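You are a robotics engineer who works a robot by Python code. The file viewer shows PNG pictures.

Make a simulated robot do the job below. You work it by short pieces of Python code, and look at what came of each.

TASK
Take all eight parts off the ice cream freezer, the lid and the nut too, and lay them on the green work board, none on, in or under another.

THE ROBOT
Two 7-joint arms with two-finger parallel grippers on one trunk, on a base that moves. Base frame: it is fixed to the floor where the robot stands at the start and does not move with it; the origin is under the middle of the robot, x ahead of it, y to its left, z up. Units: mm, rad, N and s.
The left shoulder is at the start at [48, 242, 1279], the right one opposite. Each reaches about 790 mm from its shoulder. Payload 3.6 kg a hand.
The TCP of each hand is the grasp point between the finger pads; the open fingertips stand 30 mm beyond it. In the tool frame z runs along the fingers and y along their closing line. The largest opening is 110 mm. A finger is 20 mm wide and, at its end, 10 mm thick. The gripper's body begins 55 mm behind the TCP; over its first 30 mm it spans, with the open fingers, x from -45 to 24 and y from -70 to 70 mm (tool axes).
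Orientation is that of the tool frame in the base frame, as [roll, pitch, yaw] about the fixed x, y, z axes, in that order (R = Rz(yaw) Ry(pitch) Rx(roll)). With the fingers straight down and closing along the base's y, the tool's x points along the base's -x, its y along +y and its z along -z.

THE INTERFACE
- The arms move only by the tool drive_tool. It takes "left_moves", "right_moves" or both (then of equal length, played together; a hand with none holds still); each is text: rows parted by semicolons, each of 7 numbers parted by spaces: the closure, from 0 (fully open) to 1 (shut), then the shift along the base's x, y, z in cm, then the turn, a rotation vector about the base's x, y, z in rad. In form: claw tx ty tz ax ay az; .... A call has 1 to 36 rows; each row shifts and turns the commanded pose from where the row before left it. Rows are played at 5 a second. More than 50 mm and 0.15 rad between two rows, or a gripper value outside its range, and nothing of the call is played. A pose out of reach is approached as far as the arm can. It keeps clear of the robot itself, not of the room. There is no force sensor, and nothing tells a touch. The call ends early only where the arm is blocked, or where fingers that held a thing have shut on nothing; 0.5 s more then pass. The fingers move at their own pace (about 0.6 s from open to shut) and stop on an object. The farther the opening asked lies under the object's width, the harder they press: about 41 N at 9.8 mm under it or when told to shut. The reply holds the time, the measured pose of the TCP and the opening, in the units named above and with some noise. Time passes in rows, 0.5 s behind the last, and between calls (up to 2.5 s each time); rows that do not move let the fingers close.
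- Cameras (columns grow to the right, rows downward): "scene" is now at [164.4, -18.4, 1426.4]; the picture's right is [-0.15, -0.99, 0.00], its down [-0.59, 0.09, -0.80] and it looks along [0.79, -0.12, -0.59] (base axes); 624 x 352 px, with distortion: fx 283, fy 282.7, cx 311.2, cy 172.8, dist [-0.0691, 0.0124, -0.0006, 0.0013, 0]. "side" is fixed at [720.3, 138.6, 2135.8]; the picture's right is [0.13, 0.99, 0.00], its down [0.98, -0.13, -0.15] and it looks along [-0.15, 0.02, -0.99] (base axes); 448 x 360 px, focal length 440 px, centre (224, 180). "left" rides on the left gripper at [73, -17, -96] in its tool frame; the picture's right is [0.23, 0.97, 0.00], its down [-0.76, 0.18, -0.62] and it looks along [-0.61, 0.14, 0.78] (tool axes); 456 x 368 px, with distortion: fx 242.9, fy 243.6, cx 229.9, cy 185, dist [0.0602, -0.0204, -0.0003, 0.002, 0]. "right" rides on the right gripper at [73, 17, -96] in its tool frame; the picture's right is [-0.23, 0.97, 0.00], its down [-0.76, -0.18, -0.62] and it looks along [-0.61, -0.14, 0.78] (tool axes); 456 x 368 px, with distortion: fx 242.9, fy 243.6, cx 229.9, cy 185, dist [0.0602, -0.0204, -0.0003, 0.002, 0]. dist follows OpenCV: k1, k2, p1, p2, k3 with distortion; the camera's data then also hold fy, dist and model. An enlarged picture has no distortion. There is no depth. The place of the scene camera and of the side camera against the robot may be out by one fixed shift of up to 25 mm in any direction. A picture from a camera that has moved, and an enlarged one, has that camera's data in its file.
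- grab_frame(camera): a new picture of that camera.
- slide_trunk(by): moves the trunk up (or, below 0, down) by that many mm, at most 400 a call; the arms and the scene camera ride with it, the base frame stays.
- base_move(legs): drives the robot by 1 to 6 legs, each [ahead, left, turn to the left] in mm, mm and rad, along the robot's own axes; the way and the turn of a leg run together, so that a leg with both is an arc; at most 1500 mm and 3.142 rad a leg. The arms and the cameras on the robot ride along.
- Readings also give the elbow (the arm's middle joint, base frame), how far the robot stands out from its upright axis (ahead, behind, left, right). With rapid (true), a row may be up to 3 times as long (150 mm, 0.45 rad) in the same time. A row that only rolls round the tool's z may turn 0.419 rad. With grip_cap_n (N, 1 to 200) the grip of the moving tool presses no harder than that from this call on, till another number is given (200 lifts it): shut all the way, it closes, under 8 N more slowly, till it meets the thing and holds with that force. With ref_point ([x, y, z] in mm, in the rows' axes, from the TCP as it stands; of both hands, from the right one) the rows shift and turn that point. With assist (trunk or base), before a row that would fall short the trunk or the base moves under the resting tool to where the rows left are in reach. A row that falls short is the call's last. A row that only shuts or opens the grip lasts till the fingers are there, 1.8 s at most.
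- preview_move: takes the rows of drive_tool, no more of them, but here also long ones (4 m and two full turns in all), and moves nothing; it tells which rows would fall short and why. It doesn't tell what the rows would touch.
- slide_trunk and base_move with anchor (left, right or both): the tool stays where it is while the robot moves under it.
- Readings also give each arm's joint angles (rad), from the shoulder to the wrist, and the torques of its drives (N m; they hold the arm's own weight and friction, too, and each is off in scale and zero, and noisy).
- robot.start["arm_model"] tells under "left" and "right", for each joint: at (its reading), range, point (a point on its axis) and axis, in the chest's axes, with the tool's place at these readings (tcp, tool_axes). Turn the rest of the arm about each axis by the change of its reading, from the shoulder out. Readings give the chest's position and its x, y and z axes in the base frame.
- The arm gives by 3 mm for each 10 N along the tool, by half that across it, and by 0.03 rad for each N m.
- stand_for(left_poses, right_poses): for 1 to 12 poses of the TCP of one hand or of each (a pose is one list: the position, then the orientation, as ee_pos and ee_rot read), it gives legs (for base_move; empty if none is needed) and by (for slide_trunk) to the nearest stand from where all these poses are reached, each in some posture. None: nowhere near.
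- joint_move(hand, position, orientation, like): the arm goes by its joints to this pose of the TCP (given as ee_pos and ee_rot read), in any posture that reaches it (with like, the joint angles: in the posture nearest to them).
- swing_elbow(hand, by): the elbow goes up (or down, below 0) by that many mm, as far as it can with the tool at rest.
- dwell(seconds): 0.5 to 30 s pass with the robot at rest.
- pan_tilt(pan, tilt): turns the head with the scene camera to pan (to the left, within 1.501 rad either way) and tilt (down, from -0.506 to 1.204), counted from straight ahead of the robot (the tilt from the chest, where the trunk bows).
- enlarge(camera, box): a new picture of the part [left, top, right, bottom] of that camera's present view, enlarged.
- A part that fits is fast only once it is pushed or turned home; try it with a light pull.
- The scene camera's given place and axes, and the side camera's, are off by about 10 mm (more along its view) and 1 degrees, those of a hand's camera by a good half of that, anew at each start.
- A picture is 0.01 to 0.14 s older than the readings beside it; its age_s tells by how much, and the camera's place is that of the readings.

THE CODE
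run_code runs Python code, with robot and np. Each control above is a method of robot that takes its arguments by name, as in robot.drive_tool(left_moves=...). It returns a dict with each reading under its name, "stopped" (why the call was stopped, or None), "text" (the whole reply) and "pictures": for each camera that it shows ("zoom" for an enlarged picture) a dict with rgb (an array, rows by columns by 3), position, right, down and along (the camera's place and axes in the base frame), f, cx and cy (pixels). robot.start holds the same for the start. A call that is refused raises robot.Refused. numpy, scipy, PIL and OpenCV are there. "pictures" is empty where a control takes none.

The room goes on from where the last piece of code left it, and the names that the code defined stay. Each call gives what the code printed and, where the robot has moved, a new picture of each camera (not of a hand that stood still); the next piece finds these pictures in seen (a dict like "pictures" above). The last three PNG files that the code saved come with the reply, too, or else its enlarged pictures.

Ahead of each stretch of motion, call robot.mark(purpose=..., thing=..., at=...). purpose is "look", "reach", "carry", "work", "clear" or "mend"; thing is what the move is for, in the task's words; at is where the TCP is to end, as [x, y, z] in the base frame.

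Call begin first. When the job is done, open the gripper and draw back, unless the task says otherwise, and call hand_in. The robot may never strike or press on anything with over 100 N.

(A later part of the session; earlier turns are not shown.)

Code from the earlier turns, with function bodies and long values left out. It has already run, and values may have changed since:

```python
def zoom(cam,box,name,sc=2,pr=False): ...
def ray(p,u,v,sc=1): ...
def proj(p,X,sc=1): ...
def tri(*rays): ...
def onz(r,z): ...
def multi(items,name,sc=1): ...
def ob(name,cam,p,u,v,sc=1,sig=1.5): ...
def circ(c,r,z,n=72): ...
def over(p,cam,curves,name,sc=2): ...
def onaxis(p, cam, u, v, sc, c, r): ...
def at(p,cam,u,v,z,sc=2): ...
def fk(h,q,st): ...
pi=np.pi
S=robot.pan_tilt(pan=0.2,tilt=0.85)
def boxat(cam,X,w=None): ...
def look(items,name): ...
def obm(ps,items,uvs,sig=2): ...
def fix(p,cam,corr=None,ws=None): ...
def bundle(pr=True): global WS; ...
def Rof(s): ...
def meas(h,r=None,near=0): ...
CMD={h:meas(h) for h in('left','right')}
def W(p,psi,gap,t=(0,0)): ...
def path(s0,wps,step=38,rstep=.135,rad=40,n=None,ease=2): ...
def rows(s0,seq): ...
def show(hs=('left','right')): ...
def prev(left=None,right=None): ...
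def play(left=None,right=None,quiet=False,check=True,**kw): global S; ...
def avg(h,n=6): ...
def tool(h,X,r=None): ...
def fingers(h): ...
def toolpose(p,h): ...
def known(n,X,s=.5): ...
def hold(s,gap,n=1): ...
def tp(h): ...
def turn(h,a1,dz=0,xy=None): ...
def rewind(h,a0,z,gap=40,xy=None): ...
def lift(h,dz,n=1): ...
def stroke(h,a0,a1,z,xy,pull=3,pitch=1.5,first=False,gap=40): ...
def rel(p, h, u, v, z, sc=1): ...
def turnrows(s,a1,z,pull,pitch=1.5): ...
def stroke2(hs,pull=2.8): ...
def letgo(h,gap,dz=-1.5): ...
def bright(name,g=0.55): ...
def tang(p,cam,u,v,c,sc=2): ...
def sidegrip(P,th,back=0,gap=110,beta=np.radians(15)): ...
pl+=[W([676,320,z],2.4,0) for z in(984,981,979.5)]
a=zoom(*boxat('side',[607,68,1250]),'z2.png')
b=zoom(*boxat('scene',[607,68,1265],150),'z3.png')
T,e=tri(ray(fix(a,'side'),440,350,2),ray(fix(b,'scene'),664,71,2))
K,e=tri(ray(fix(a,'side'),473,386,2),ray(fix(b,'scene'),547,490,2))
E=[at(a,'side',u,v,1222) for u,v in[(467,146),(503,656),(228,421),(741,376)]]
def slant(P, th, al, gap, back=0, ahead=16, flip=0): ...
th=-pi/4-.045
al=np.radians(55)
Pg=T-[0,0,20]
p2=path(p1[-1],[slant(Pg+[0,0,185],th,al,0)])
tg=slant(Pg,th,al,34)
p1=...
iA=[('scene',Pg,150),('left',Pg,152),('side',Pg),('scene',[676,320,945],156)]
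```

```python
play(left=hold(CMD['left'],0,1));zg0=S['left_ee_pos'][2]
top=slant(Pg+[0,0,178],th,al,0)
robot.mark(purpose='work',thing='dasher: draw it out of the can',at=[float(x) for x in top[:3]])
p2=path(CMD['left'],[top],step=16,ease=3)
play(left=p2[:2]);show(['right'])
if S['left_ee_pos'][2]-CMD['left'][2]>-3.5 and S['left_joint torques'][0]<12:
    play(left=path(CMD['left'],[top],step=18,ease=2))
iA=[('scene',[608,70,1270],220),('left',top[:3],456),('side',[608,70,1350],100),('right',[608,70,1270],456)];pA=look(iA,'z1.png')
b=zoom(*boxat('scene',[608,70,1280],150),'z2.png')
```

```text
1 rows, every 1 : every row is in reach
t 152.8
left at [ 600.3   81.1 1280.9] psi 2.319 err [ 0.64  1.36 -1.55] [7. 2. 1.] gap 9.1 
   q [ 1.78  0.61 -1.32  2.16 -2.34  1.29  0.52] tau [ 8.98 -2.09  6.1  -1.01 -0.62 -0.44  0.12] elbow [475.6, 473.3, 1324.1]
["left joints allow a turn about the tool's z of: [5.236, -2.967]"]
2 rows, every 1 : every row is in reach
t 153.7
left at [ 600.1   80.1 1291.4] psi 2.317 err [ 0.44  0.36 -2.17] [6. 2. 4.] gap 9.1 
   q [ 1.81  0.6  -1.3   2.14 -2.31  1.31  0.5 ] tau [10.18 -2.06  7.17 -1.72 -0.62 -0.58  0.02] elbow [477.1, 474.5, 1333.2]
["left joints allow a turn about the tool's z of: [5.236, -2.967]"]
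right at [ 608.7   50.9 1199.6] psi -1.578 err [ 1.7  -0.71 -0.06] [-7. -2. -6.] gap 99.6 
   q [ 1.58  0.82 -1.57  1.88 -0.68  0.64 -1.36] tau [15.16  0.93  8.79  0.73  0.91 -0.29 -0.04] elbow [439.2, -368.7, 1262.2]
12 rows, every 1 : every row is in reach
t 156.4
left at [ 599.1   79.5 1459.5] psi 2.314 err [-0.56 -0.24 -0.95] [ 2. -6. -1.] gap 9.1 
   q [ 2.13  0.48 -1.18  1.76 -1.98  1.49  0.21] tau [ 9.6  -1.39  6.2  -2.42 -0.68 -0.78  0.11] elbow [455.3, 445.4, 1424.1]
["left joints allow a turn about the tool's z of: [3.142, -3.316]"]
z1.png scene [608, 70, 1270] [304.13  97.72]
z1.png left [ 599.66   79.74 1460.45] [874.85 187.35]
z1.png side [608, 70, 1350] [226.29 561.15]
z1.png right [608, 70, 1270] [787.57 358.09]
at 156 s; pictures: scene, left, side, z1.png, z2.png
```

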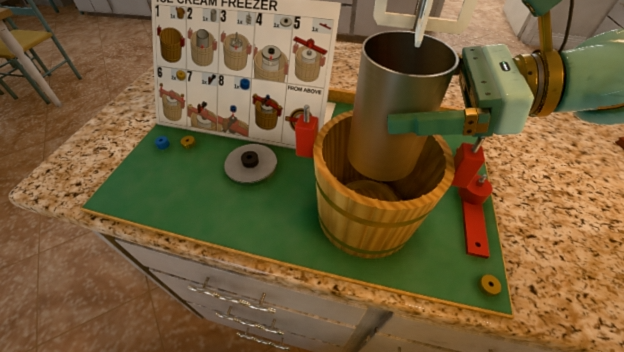

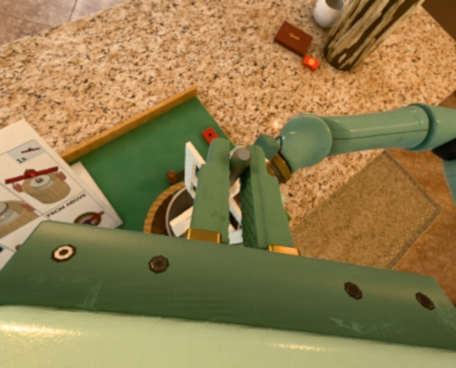

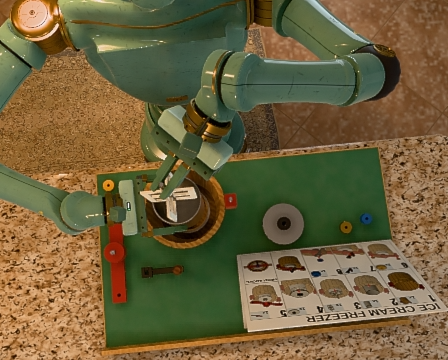

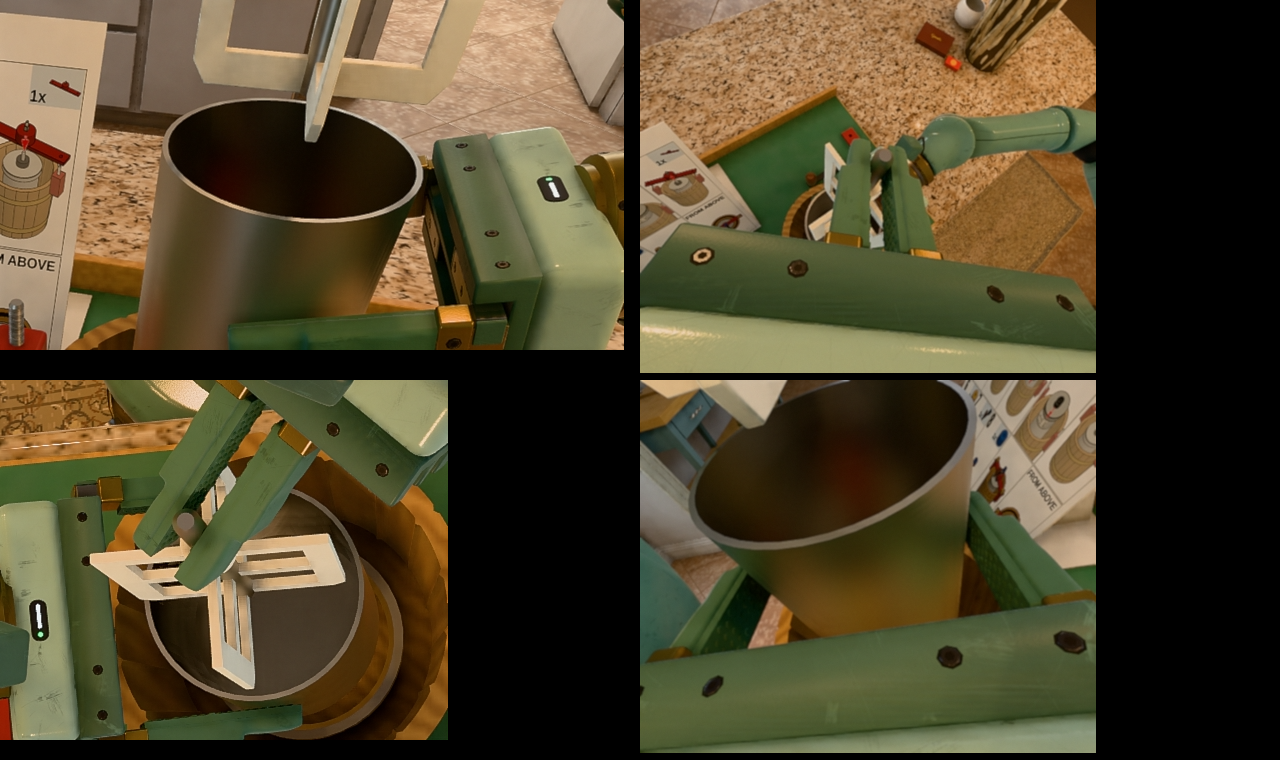

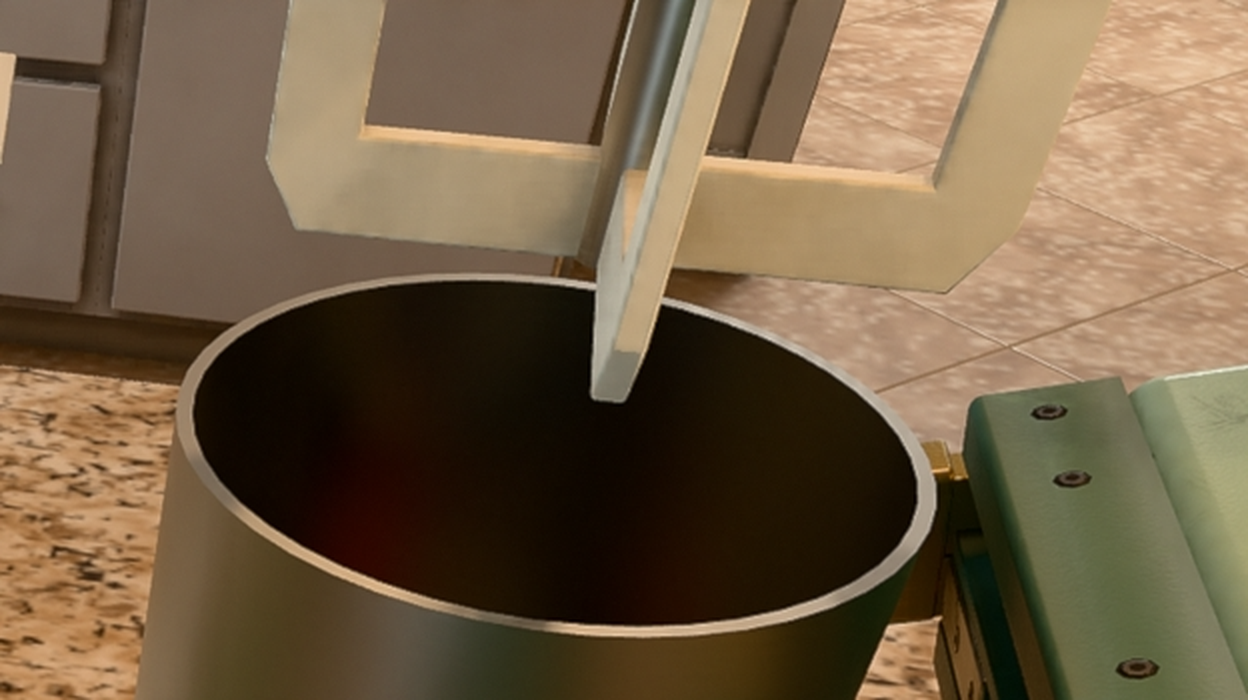

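```python
for z in(1271,1273,1275):
    E=[at(b,'scene',u,v,z) for u,v in[(297,229),(946,293),(609,402)]];print(z,(E[0]+E[1])/2,np.linalg.norm(E[0]-E[1])/2,E[2])
zd=934.3+(1273.3-1.2-1095)
PD=np.array([580,440,zd]);PC=np.array([850,-20,934+102.4]);tc=np.radians(55)
robot.mark(purpose='carry',thing='dasher and can to the green board',at=[float(x) for x in slant(PD,th,al,0)[:3]])
pl=path(CMD['left'],[slant([596,230,1455],th,al,0),slant([580,440,1330],th,al,0),slant(PD+[0,0,9],th,al,0)],step=32,rad=[50,70],n=28)
pl+=[slant(PD+[0,0,z],th,al,0) for z in(4,1,0)]
pr_=hold(CMD['right'],0,7)+path(CMD['right'],[sidegrip([607,69,1295],pi/2,gap=0),sidegrip([850,-20,1285],tc,gap=0),sidegrip(PC+[0,0,9],tc,gap=0)],step=32,rad=[45,60])
pr_+=[sidegrip(PC+[0,0,z],tc,gap=0) for z in(4,1,0)]
print(len(pl),len(pr_),pl[7][:3])
play(left=pl,right=pr_)
iA=[('scene',[580,440,1000],220),('scene',[580,440,940]),('side',[800,-50,1000],150),('right',PC,456)];pA=look(iA,'z1.png')
```

```text
1271 [ 610.01   67.2  1271.  ] 40.25171535607933 [ 569.98   69.19 1271.  ]
1273 [ 604.81   67.95 1273.  ] 39.56164229639658 [ 565.47   69.91 1273.  ]
1275 [ 599.62   68.71 1275.  ] 38.87156923671382 [ 560.96   70.63 1275.  ]
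31 30 [ 587.13  240.3  1456.87]
31 rows, every 1 : every row is in reach
t 162.9
left at [ 571.4  450.3 1118.9] psi 2.314 err [ 0.24  0.62 -1.68] [ 3.  1. -3.] gap 9.1 
   q [ 1.45  1.72 -1.57  2.06 -1.11  0.71 -1.09] tau [ 3.49  1.21  6.6   0.32  0.13 -0.38  0.06] elbow [190.3, 636.4, 1282.0]
right at [ 842.   -36.  1042.7] psi -2.181 err [ 1.97 -1.76  1.64] [ 0.  4. -5.] gap 99.6 
   q [ 1.19  0.48 -1.29  0.94 -0.7   0.6  -1.66] tau [15.61  0.27  4.85  3.35  0.42  0.37 -0.09] elbow [470.6, -279.9, 1156.7]
["left joints allow a turn about the tool's z of: [1.92, -4.189]", "right joints allow a turn about the tool's z of: [5.585, -1.396]"]
z1.png scene [580, 440, 1000] [325.41 175.92]
z1.png scene [580, 440, 940] [960.59 175.87]
z1.png side [800, -50, 1000] [226.46 561.37]
z1.png right [ 850.   -20.  1036.4] [859.3  540.55]
at 163 s; pictures: scene, right, left, side, z1.png
```

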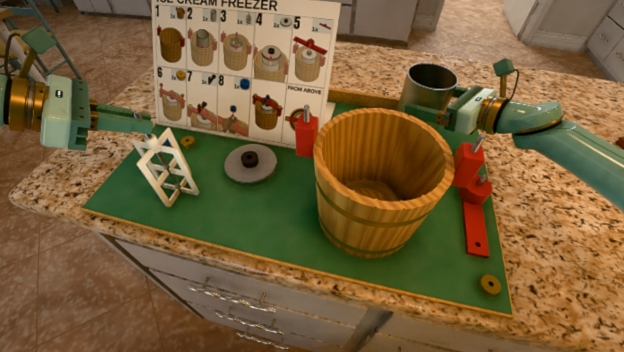

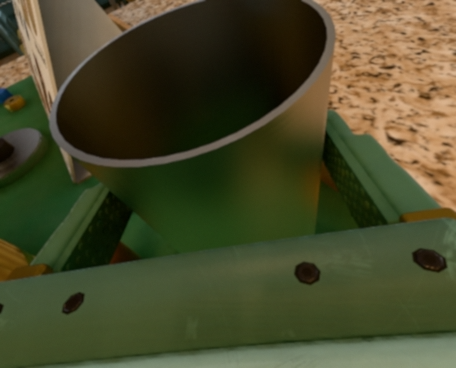

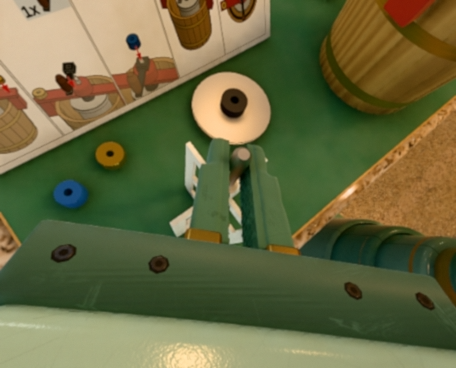

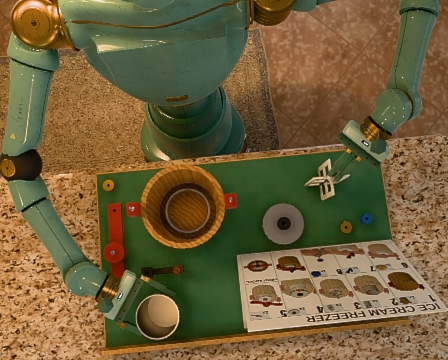

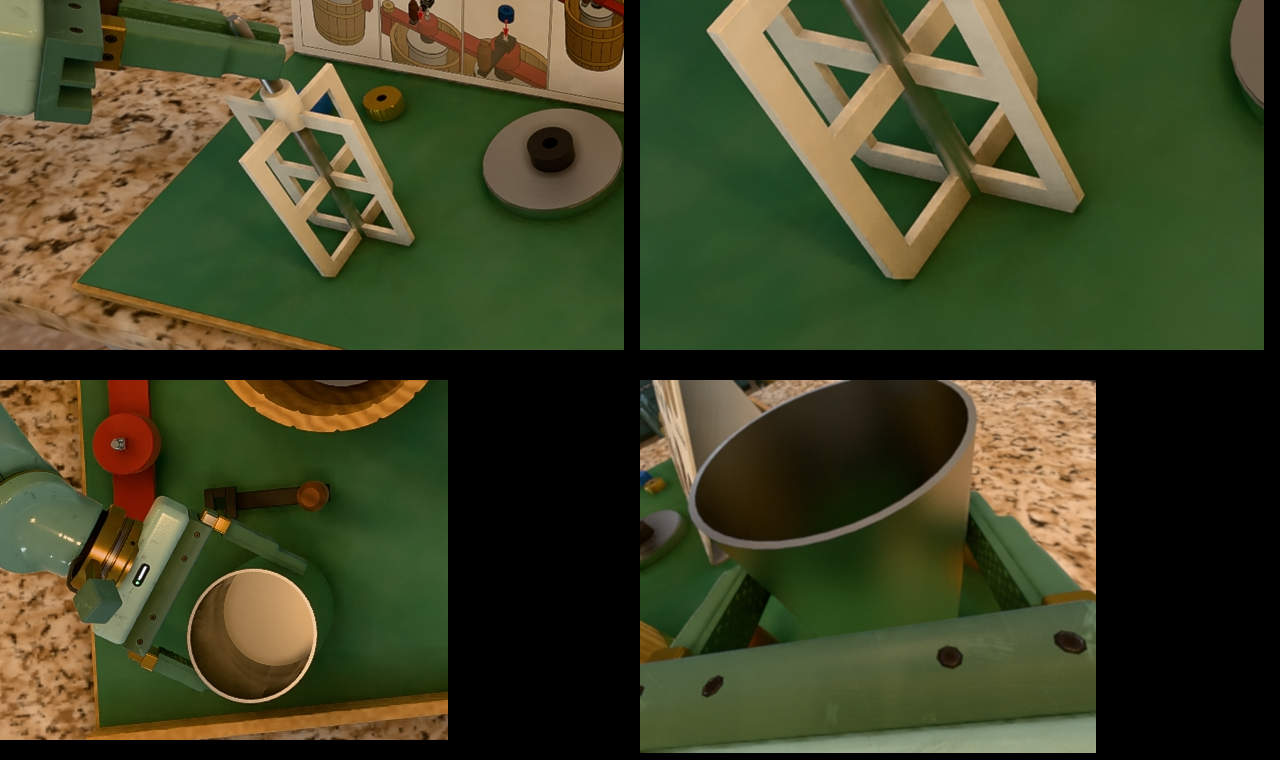

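```python
a=zoom(*boxat('side',[580,440,980]),'z1.png')
E=[at(pA[1],'scene',u-640,v,934,1) for u,v in[(1074,212),(913,278)]];print(E)
print(proj(fix(a,'side'),E,2))
tp('left');tp('right')
```

```text
[array([577.82, 398.27, 934.  ]), array([541.4 , 438.14, 934.  ])]
[[226.78 409.47]
 [371.12 232.46]]
left true tcp [ 570.6   450.65 1117.96] err [-0.55  0.98 -2.62] [1. 3. 2.]
right true tcp [ 840.61  -36.22 1040.79] err [ 0.58 -1.98 -0.27] [ 4. -3.  3.]
at 163 s; pictures: z1.png
```

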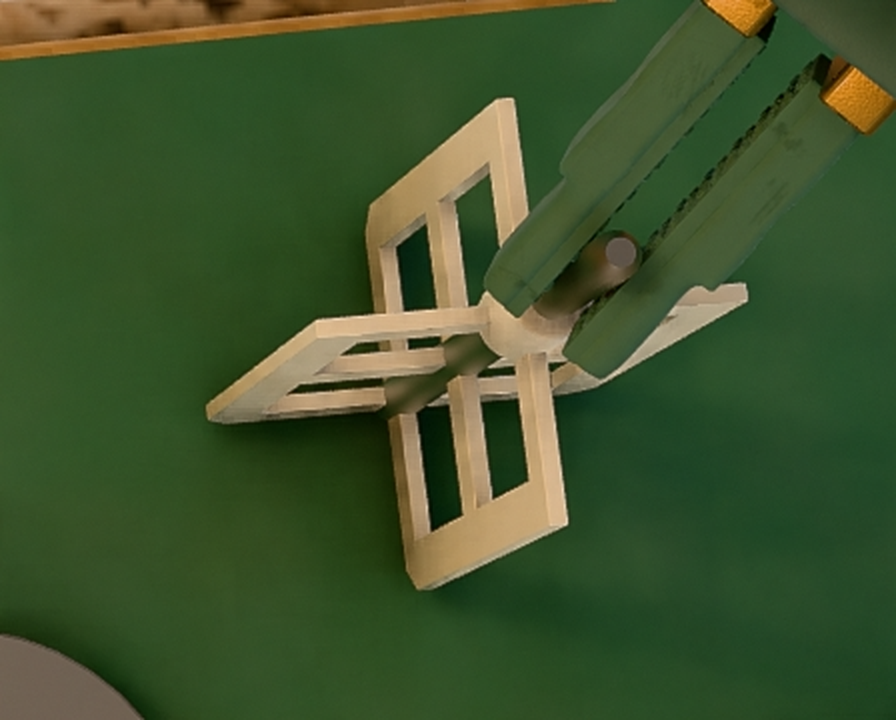

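```python
endl=slant(PD+[0,0,110],th,al,60,70)
robot.mark(purpose='clear',thing='dasher and can',at=[float(x) for x in endl[:3]])
play(left=letgo('left',44,-1.5),right=letgo('right',110,-0.5))
iA=[('scene',[580,440,1000],220),('side',[580,440,1000]),('side',[830,-30,1000],110),('right',PC,456)];pA=look(iA,'z1.png')
if S['right_finger_gap']>107 and S['left_finger_gap']>38:
    pl=path(CMD['left'],[slant(PD,th,al,44,60),endl],step=25,rad=20)
    pr_=path(CMD['right'],[sidegrip(PC,tc,110),sidegrip(PC+[-40,0,170],tc,170)],step=25,rad=30)
    play(left=pl,right=pr_)
a=zoom('side',[80,120,400,360],'z2.png',3)
b=zoom('scene',[60,40,540,320],'z3.png')
```

```text
2 rows, every 1 : every row is in reach
t 163.5
left at [ 570.3  450.5 1117.5] psi 2.315 err [-0.86  0.82 -1.58] [ 4.  2. -3.] gap 44.2 
   q [ 1.45  1.72 -1.57  2.06 -1.1   0.71 -1.09] tau [ 3.75  1.25  6.69  0.57  0.11 -0.34  0.05] elbow [190.3, 636.4, 1282.0]
right at [ 840.9  -35.  1040.4] psi -2.180 err [ 0.87 -0.76 -0.16] [ 2.  5. -3.] gap 109.9 
   q [ 1.18  0.48 -1.28  0.94 -0.7   0.59 -1.66] tau [17.18  1.65  5.44  2.74  0.5   0.04 -0.04] elbow [471.6, -279.2, 1156.5]
["left joints allow a turn about the tool's z of: [1.92, -4.189]", "right joints allow a turn about the tool's z of: [5.585, -1.396]"]
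z1.png scene [580, 440, 1000] [325.91 175.76]
z1.png side [580, 440, 1000] [867.01 181.38]
z1.png side [830, -30, 1000] [224.34 562.27]
z1.png right [ 850.   -20.  1036.4] [858.04 541.52]
15 rows, every 1 : every row is in reach
t 167.0
left at [ 532.4  491.7 1270.1] psi 2.315 err [-0.08 -0.3  -0.63] [ 4. -2. -3.] gap 60.1 
   q [ 1.56  1.83 -1.17  2.   -1.18  1.27 -1.06] tau [ 2.47 -0.01  6.53 -0.62  0.14 -0.32  0.07] elbow [151.6, 628.8, 1291.5]
right at [ 706.3 -169.5 1255.5] psi -2.180 err [ 0.46 -0.75  0.44] [ 2.  5. -3.] gap 109.9 
   q [ 1.66  1.23 -1.51  1.77 -0.83  0.61 -1.08] tau [11.05  0.16  7.47 -0.1   0.48 -0.43 -0.1 ] elbow [340.6, -441.7, 1283.1]
["left joints allow a turn about the tool's z of: [1.92, -5.236]", "right joints allow a turn about the tool's z of: [4.887, -2.094]"]
at 167 s; pictures: scene, right, left, side, z1.png, z2.png, z3.png
```

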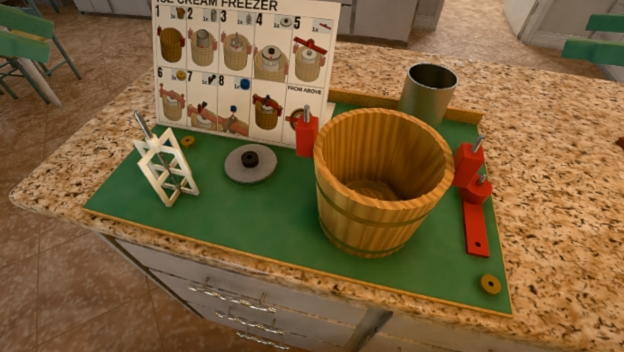

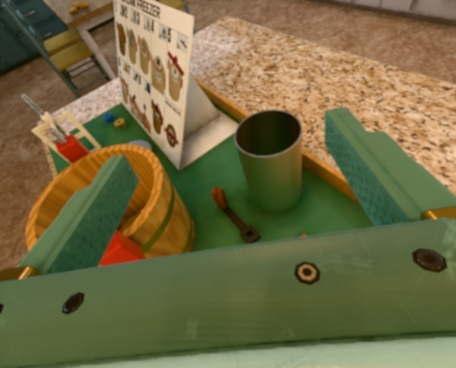

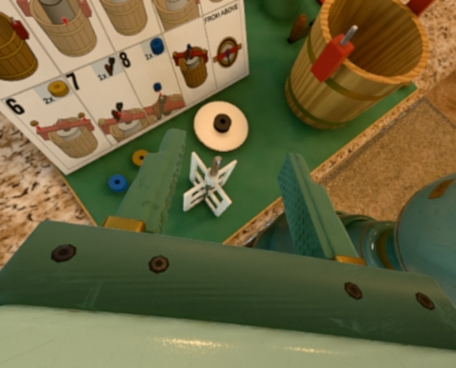

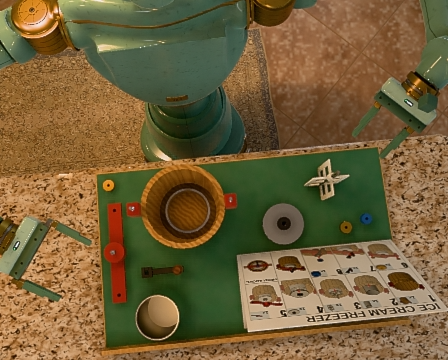

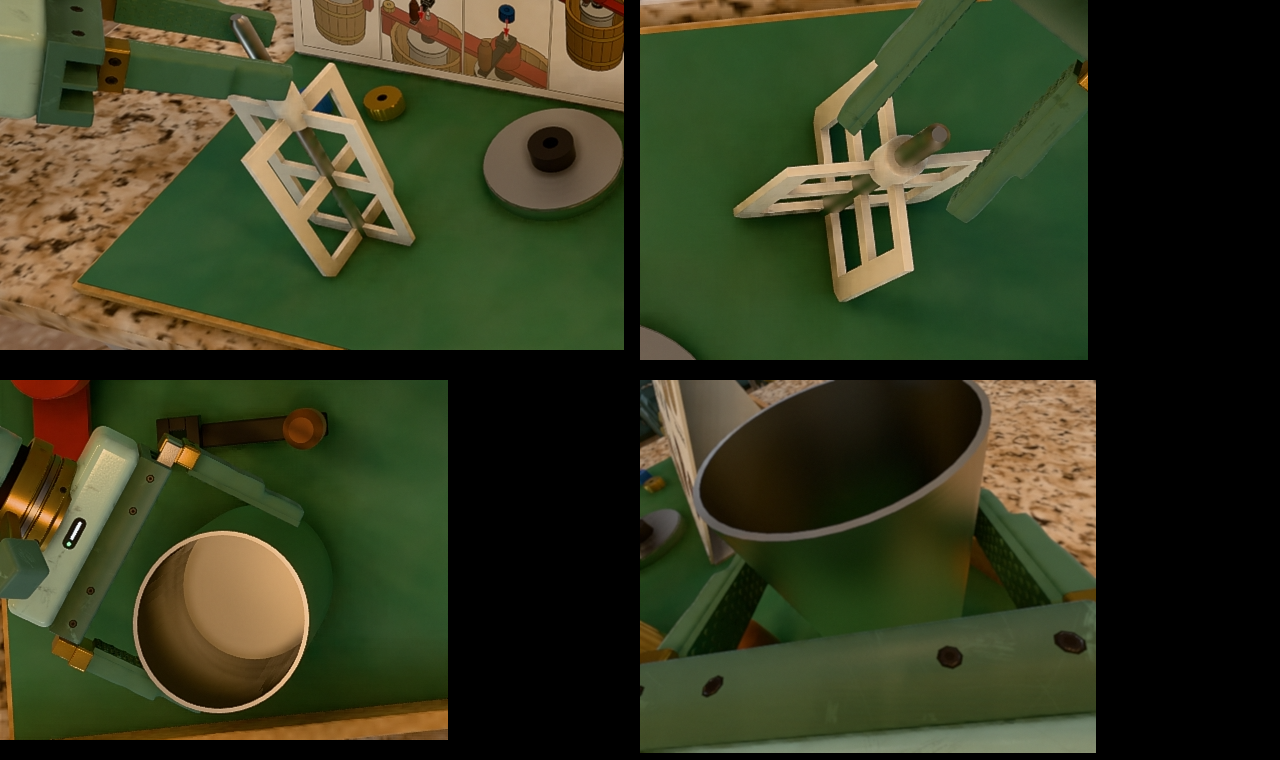

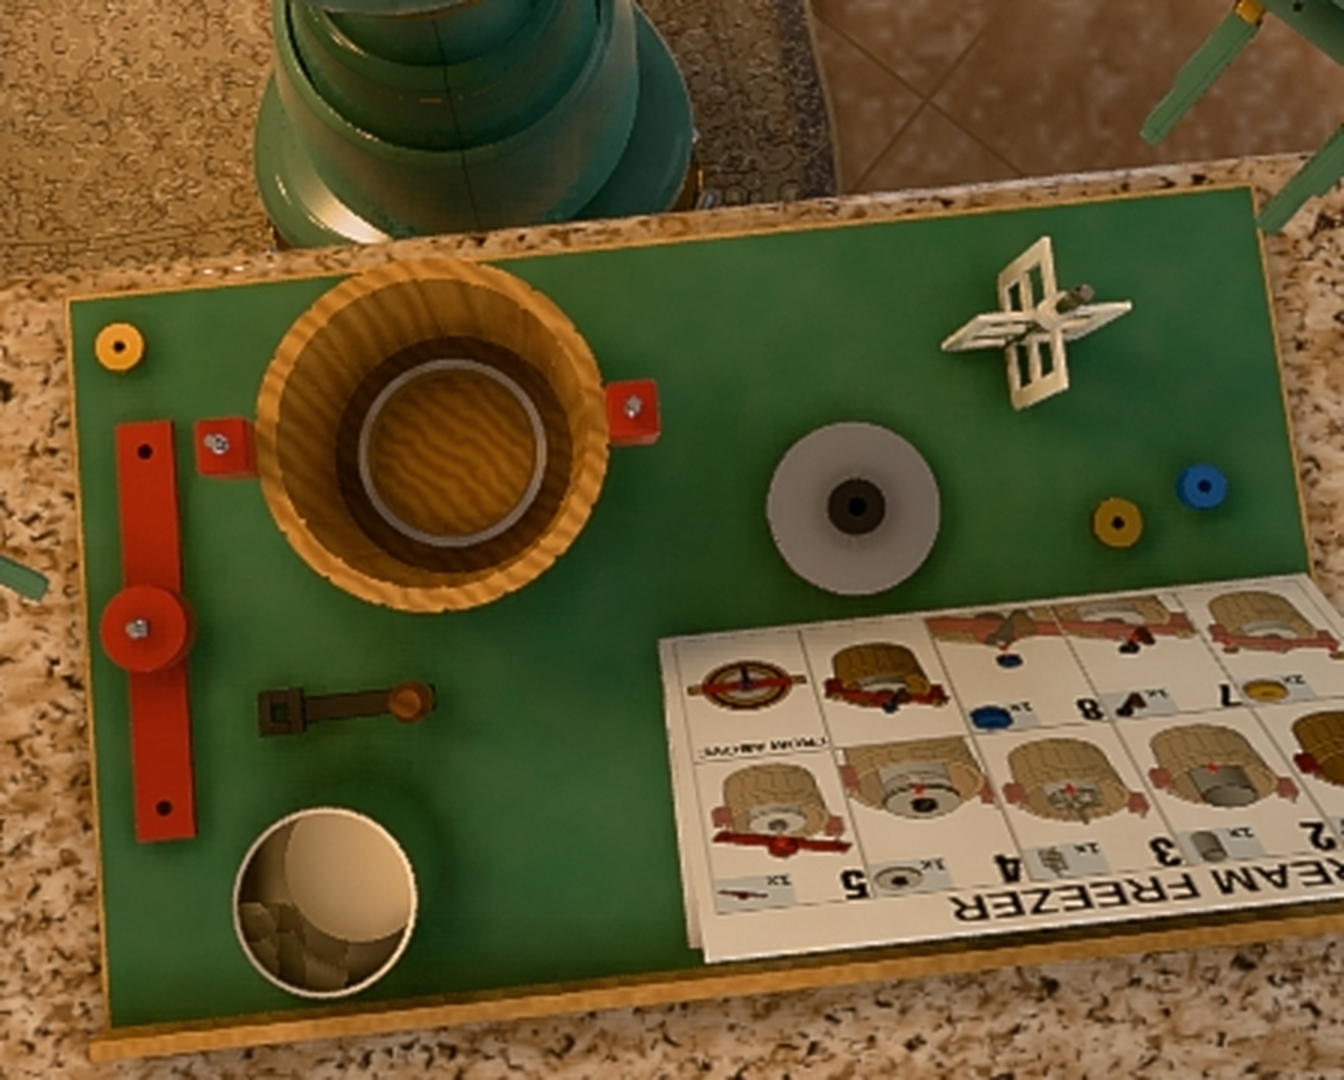

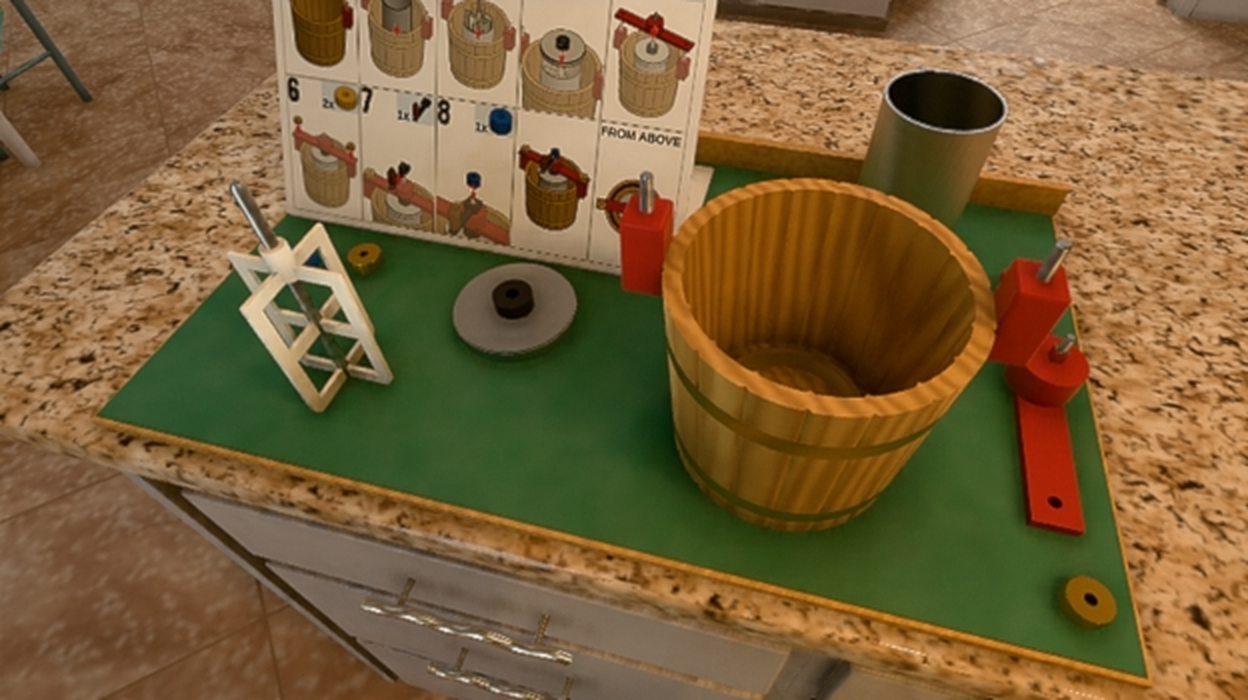

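Request:
hand_in()

```text
Handed in.
```

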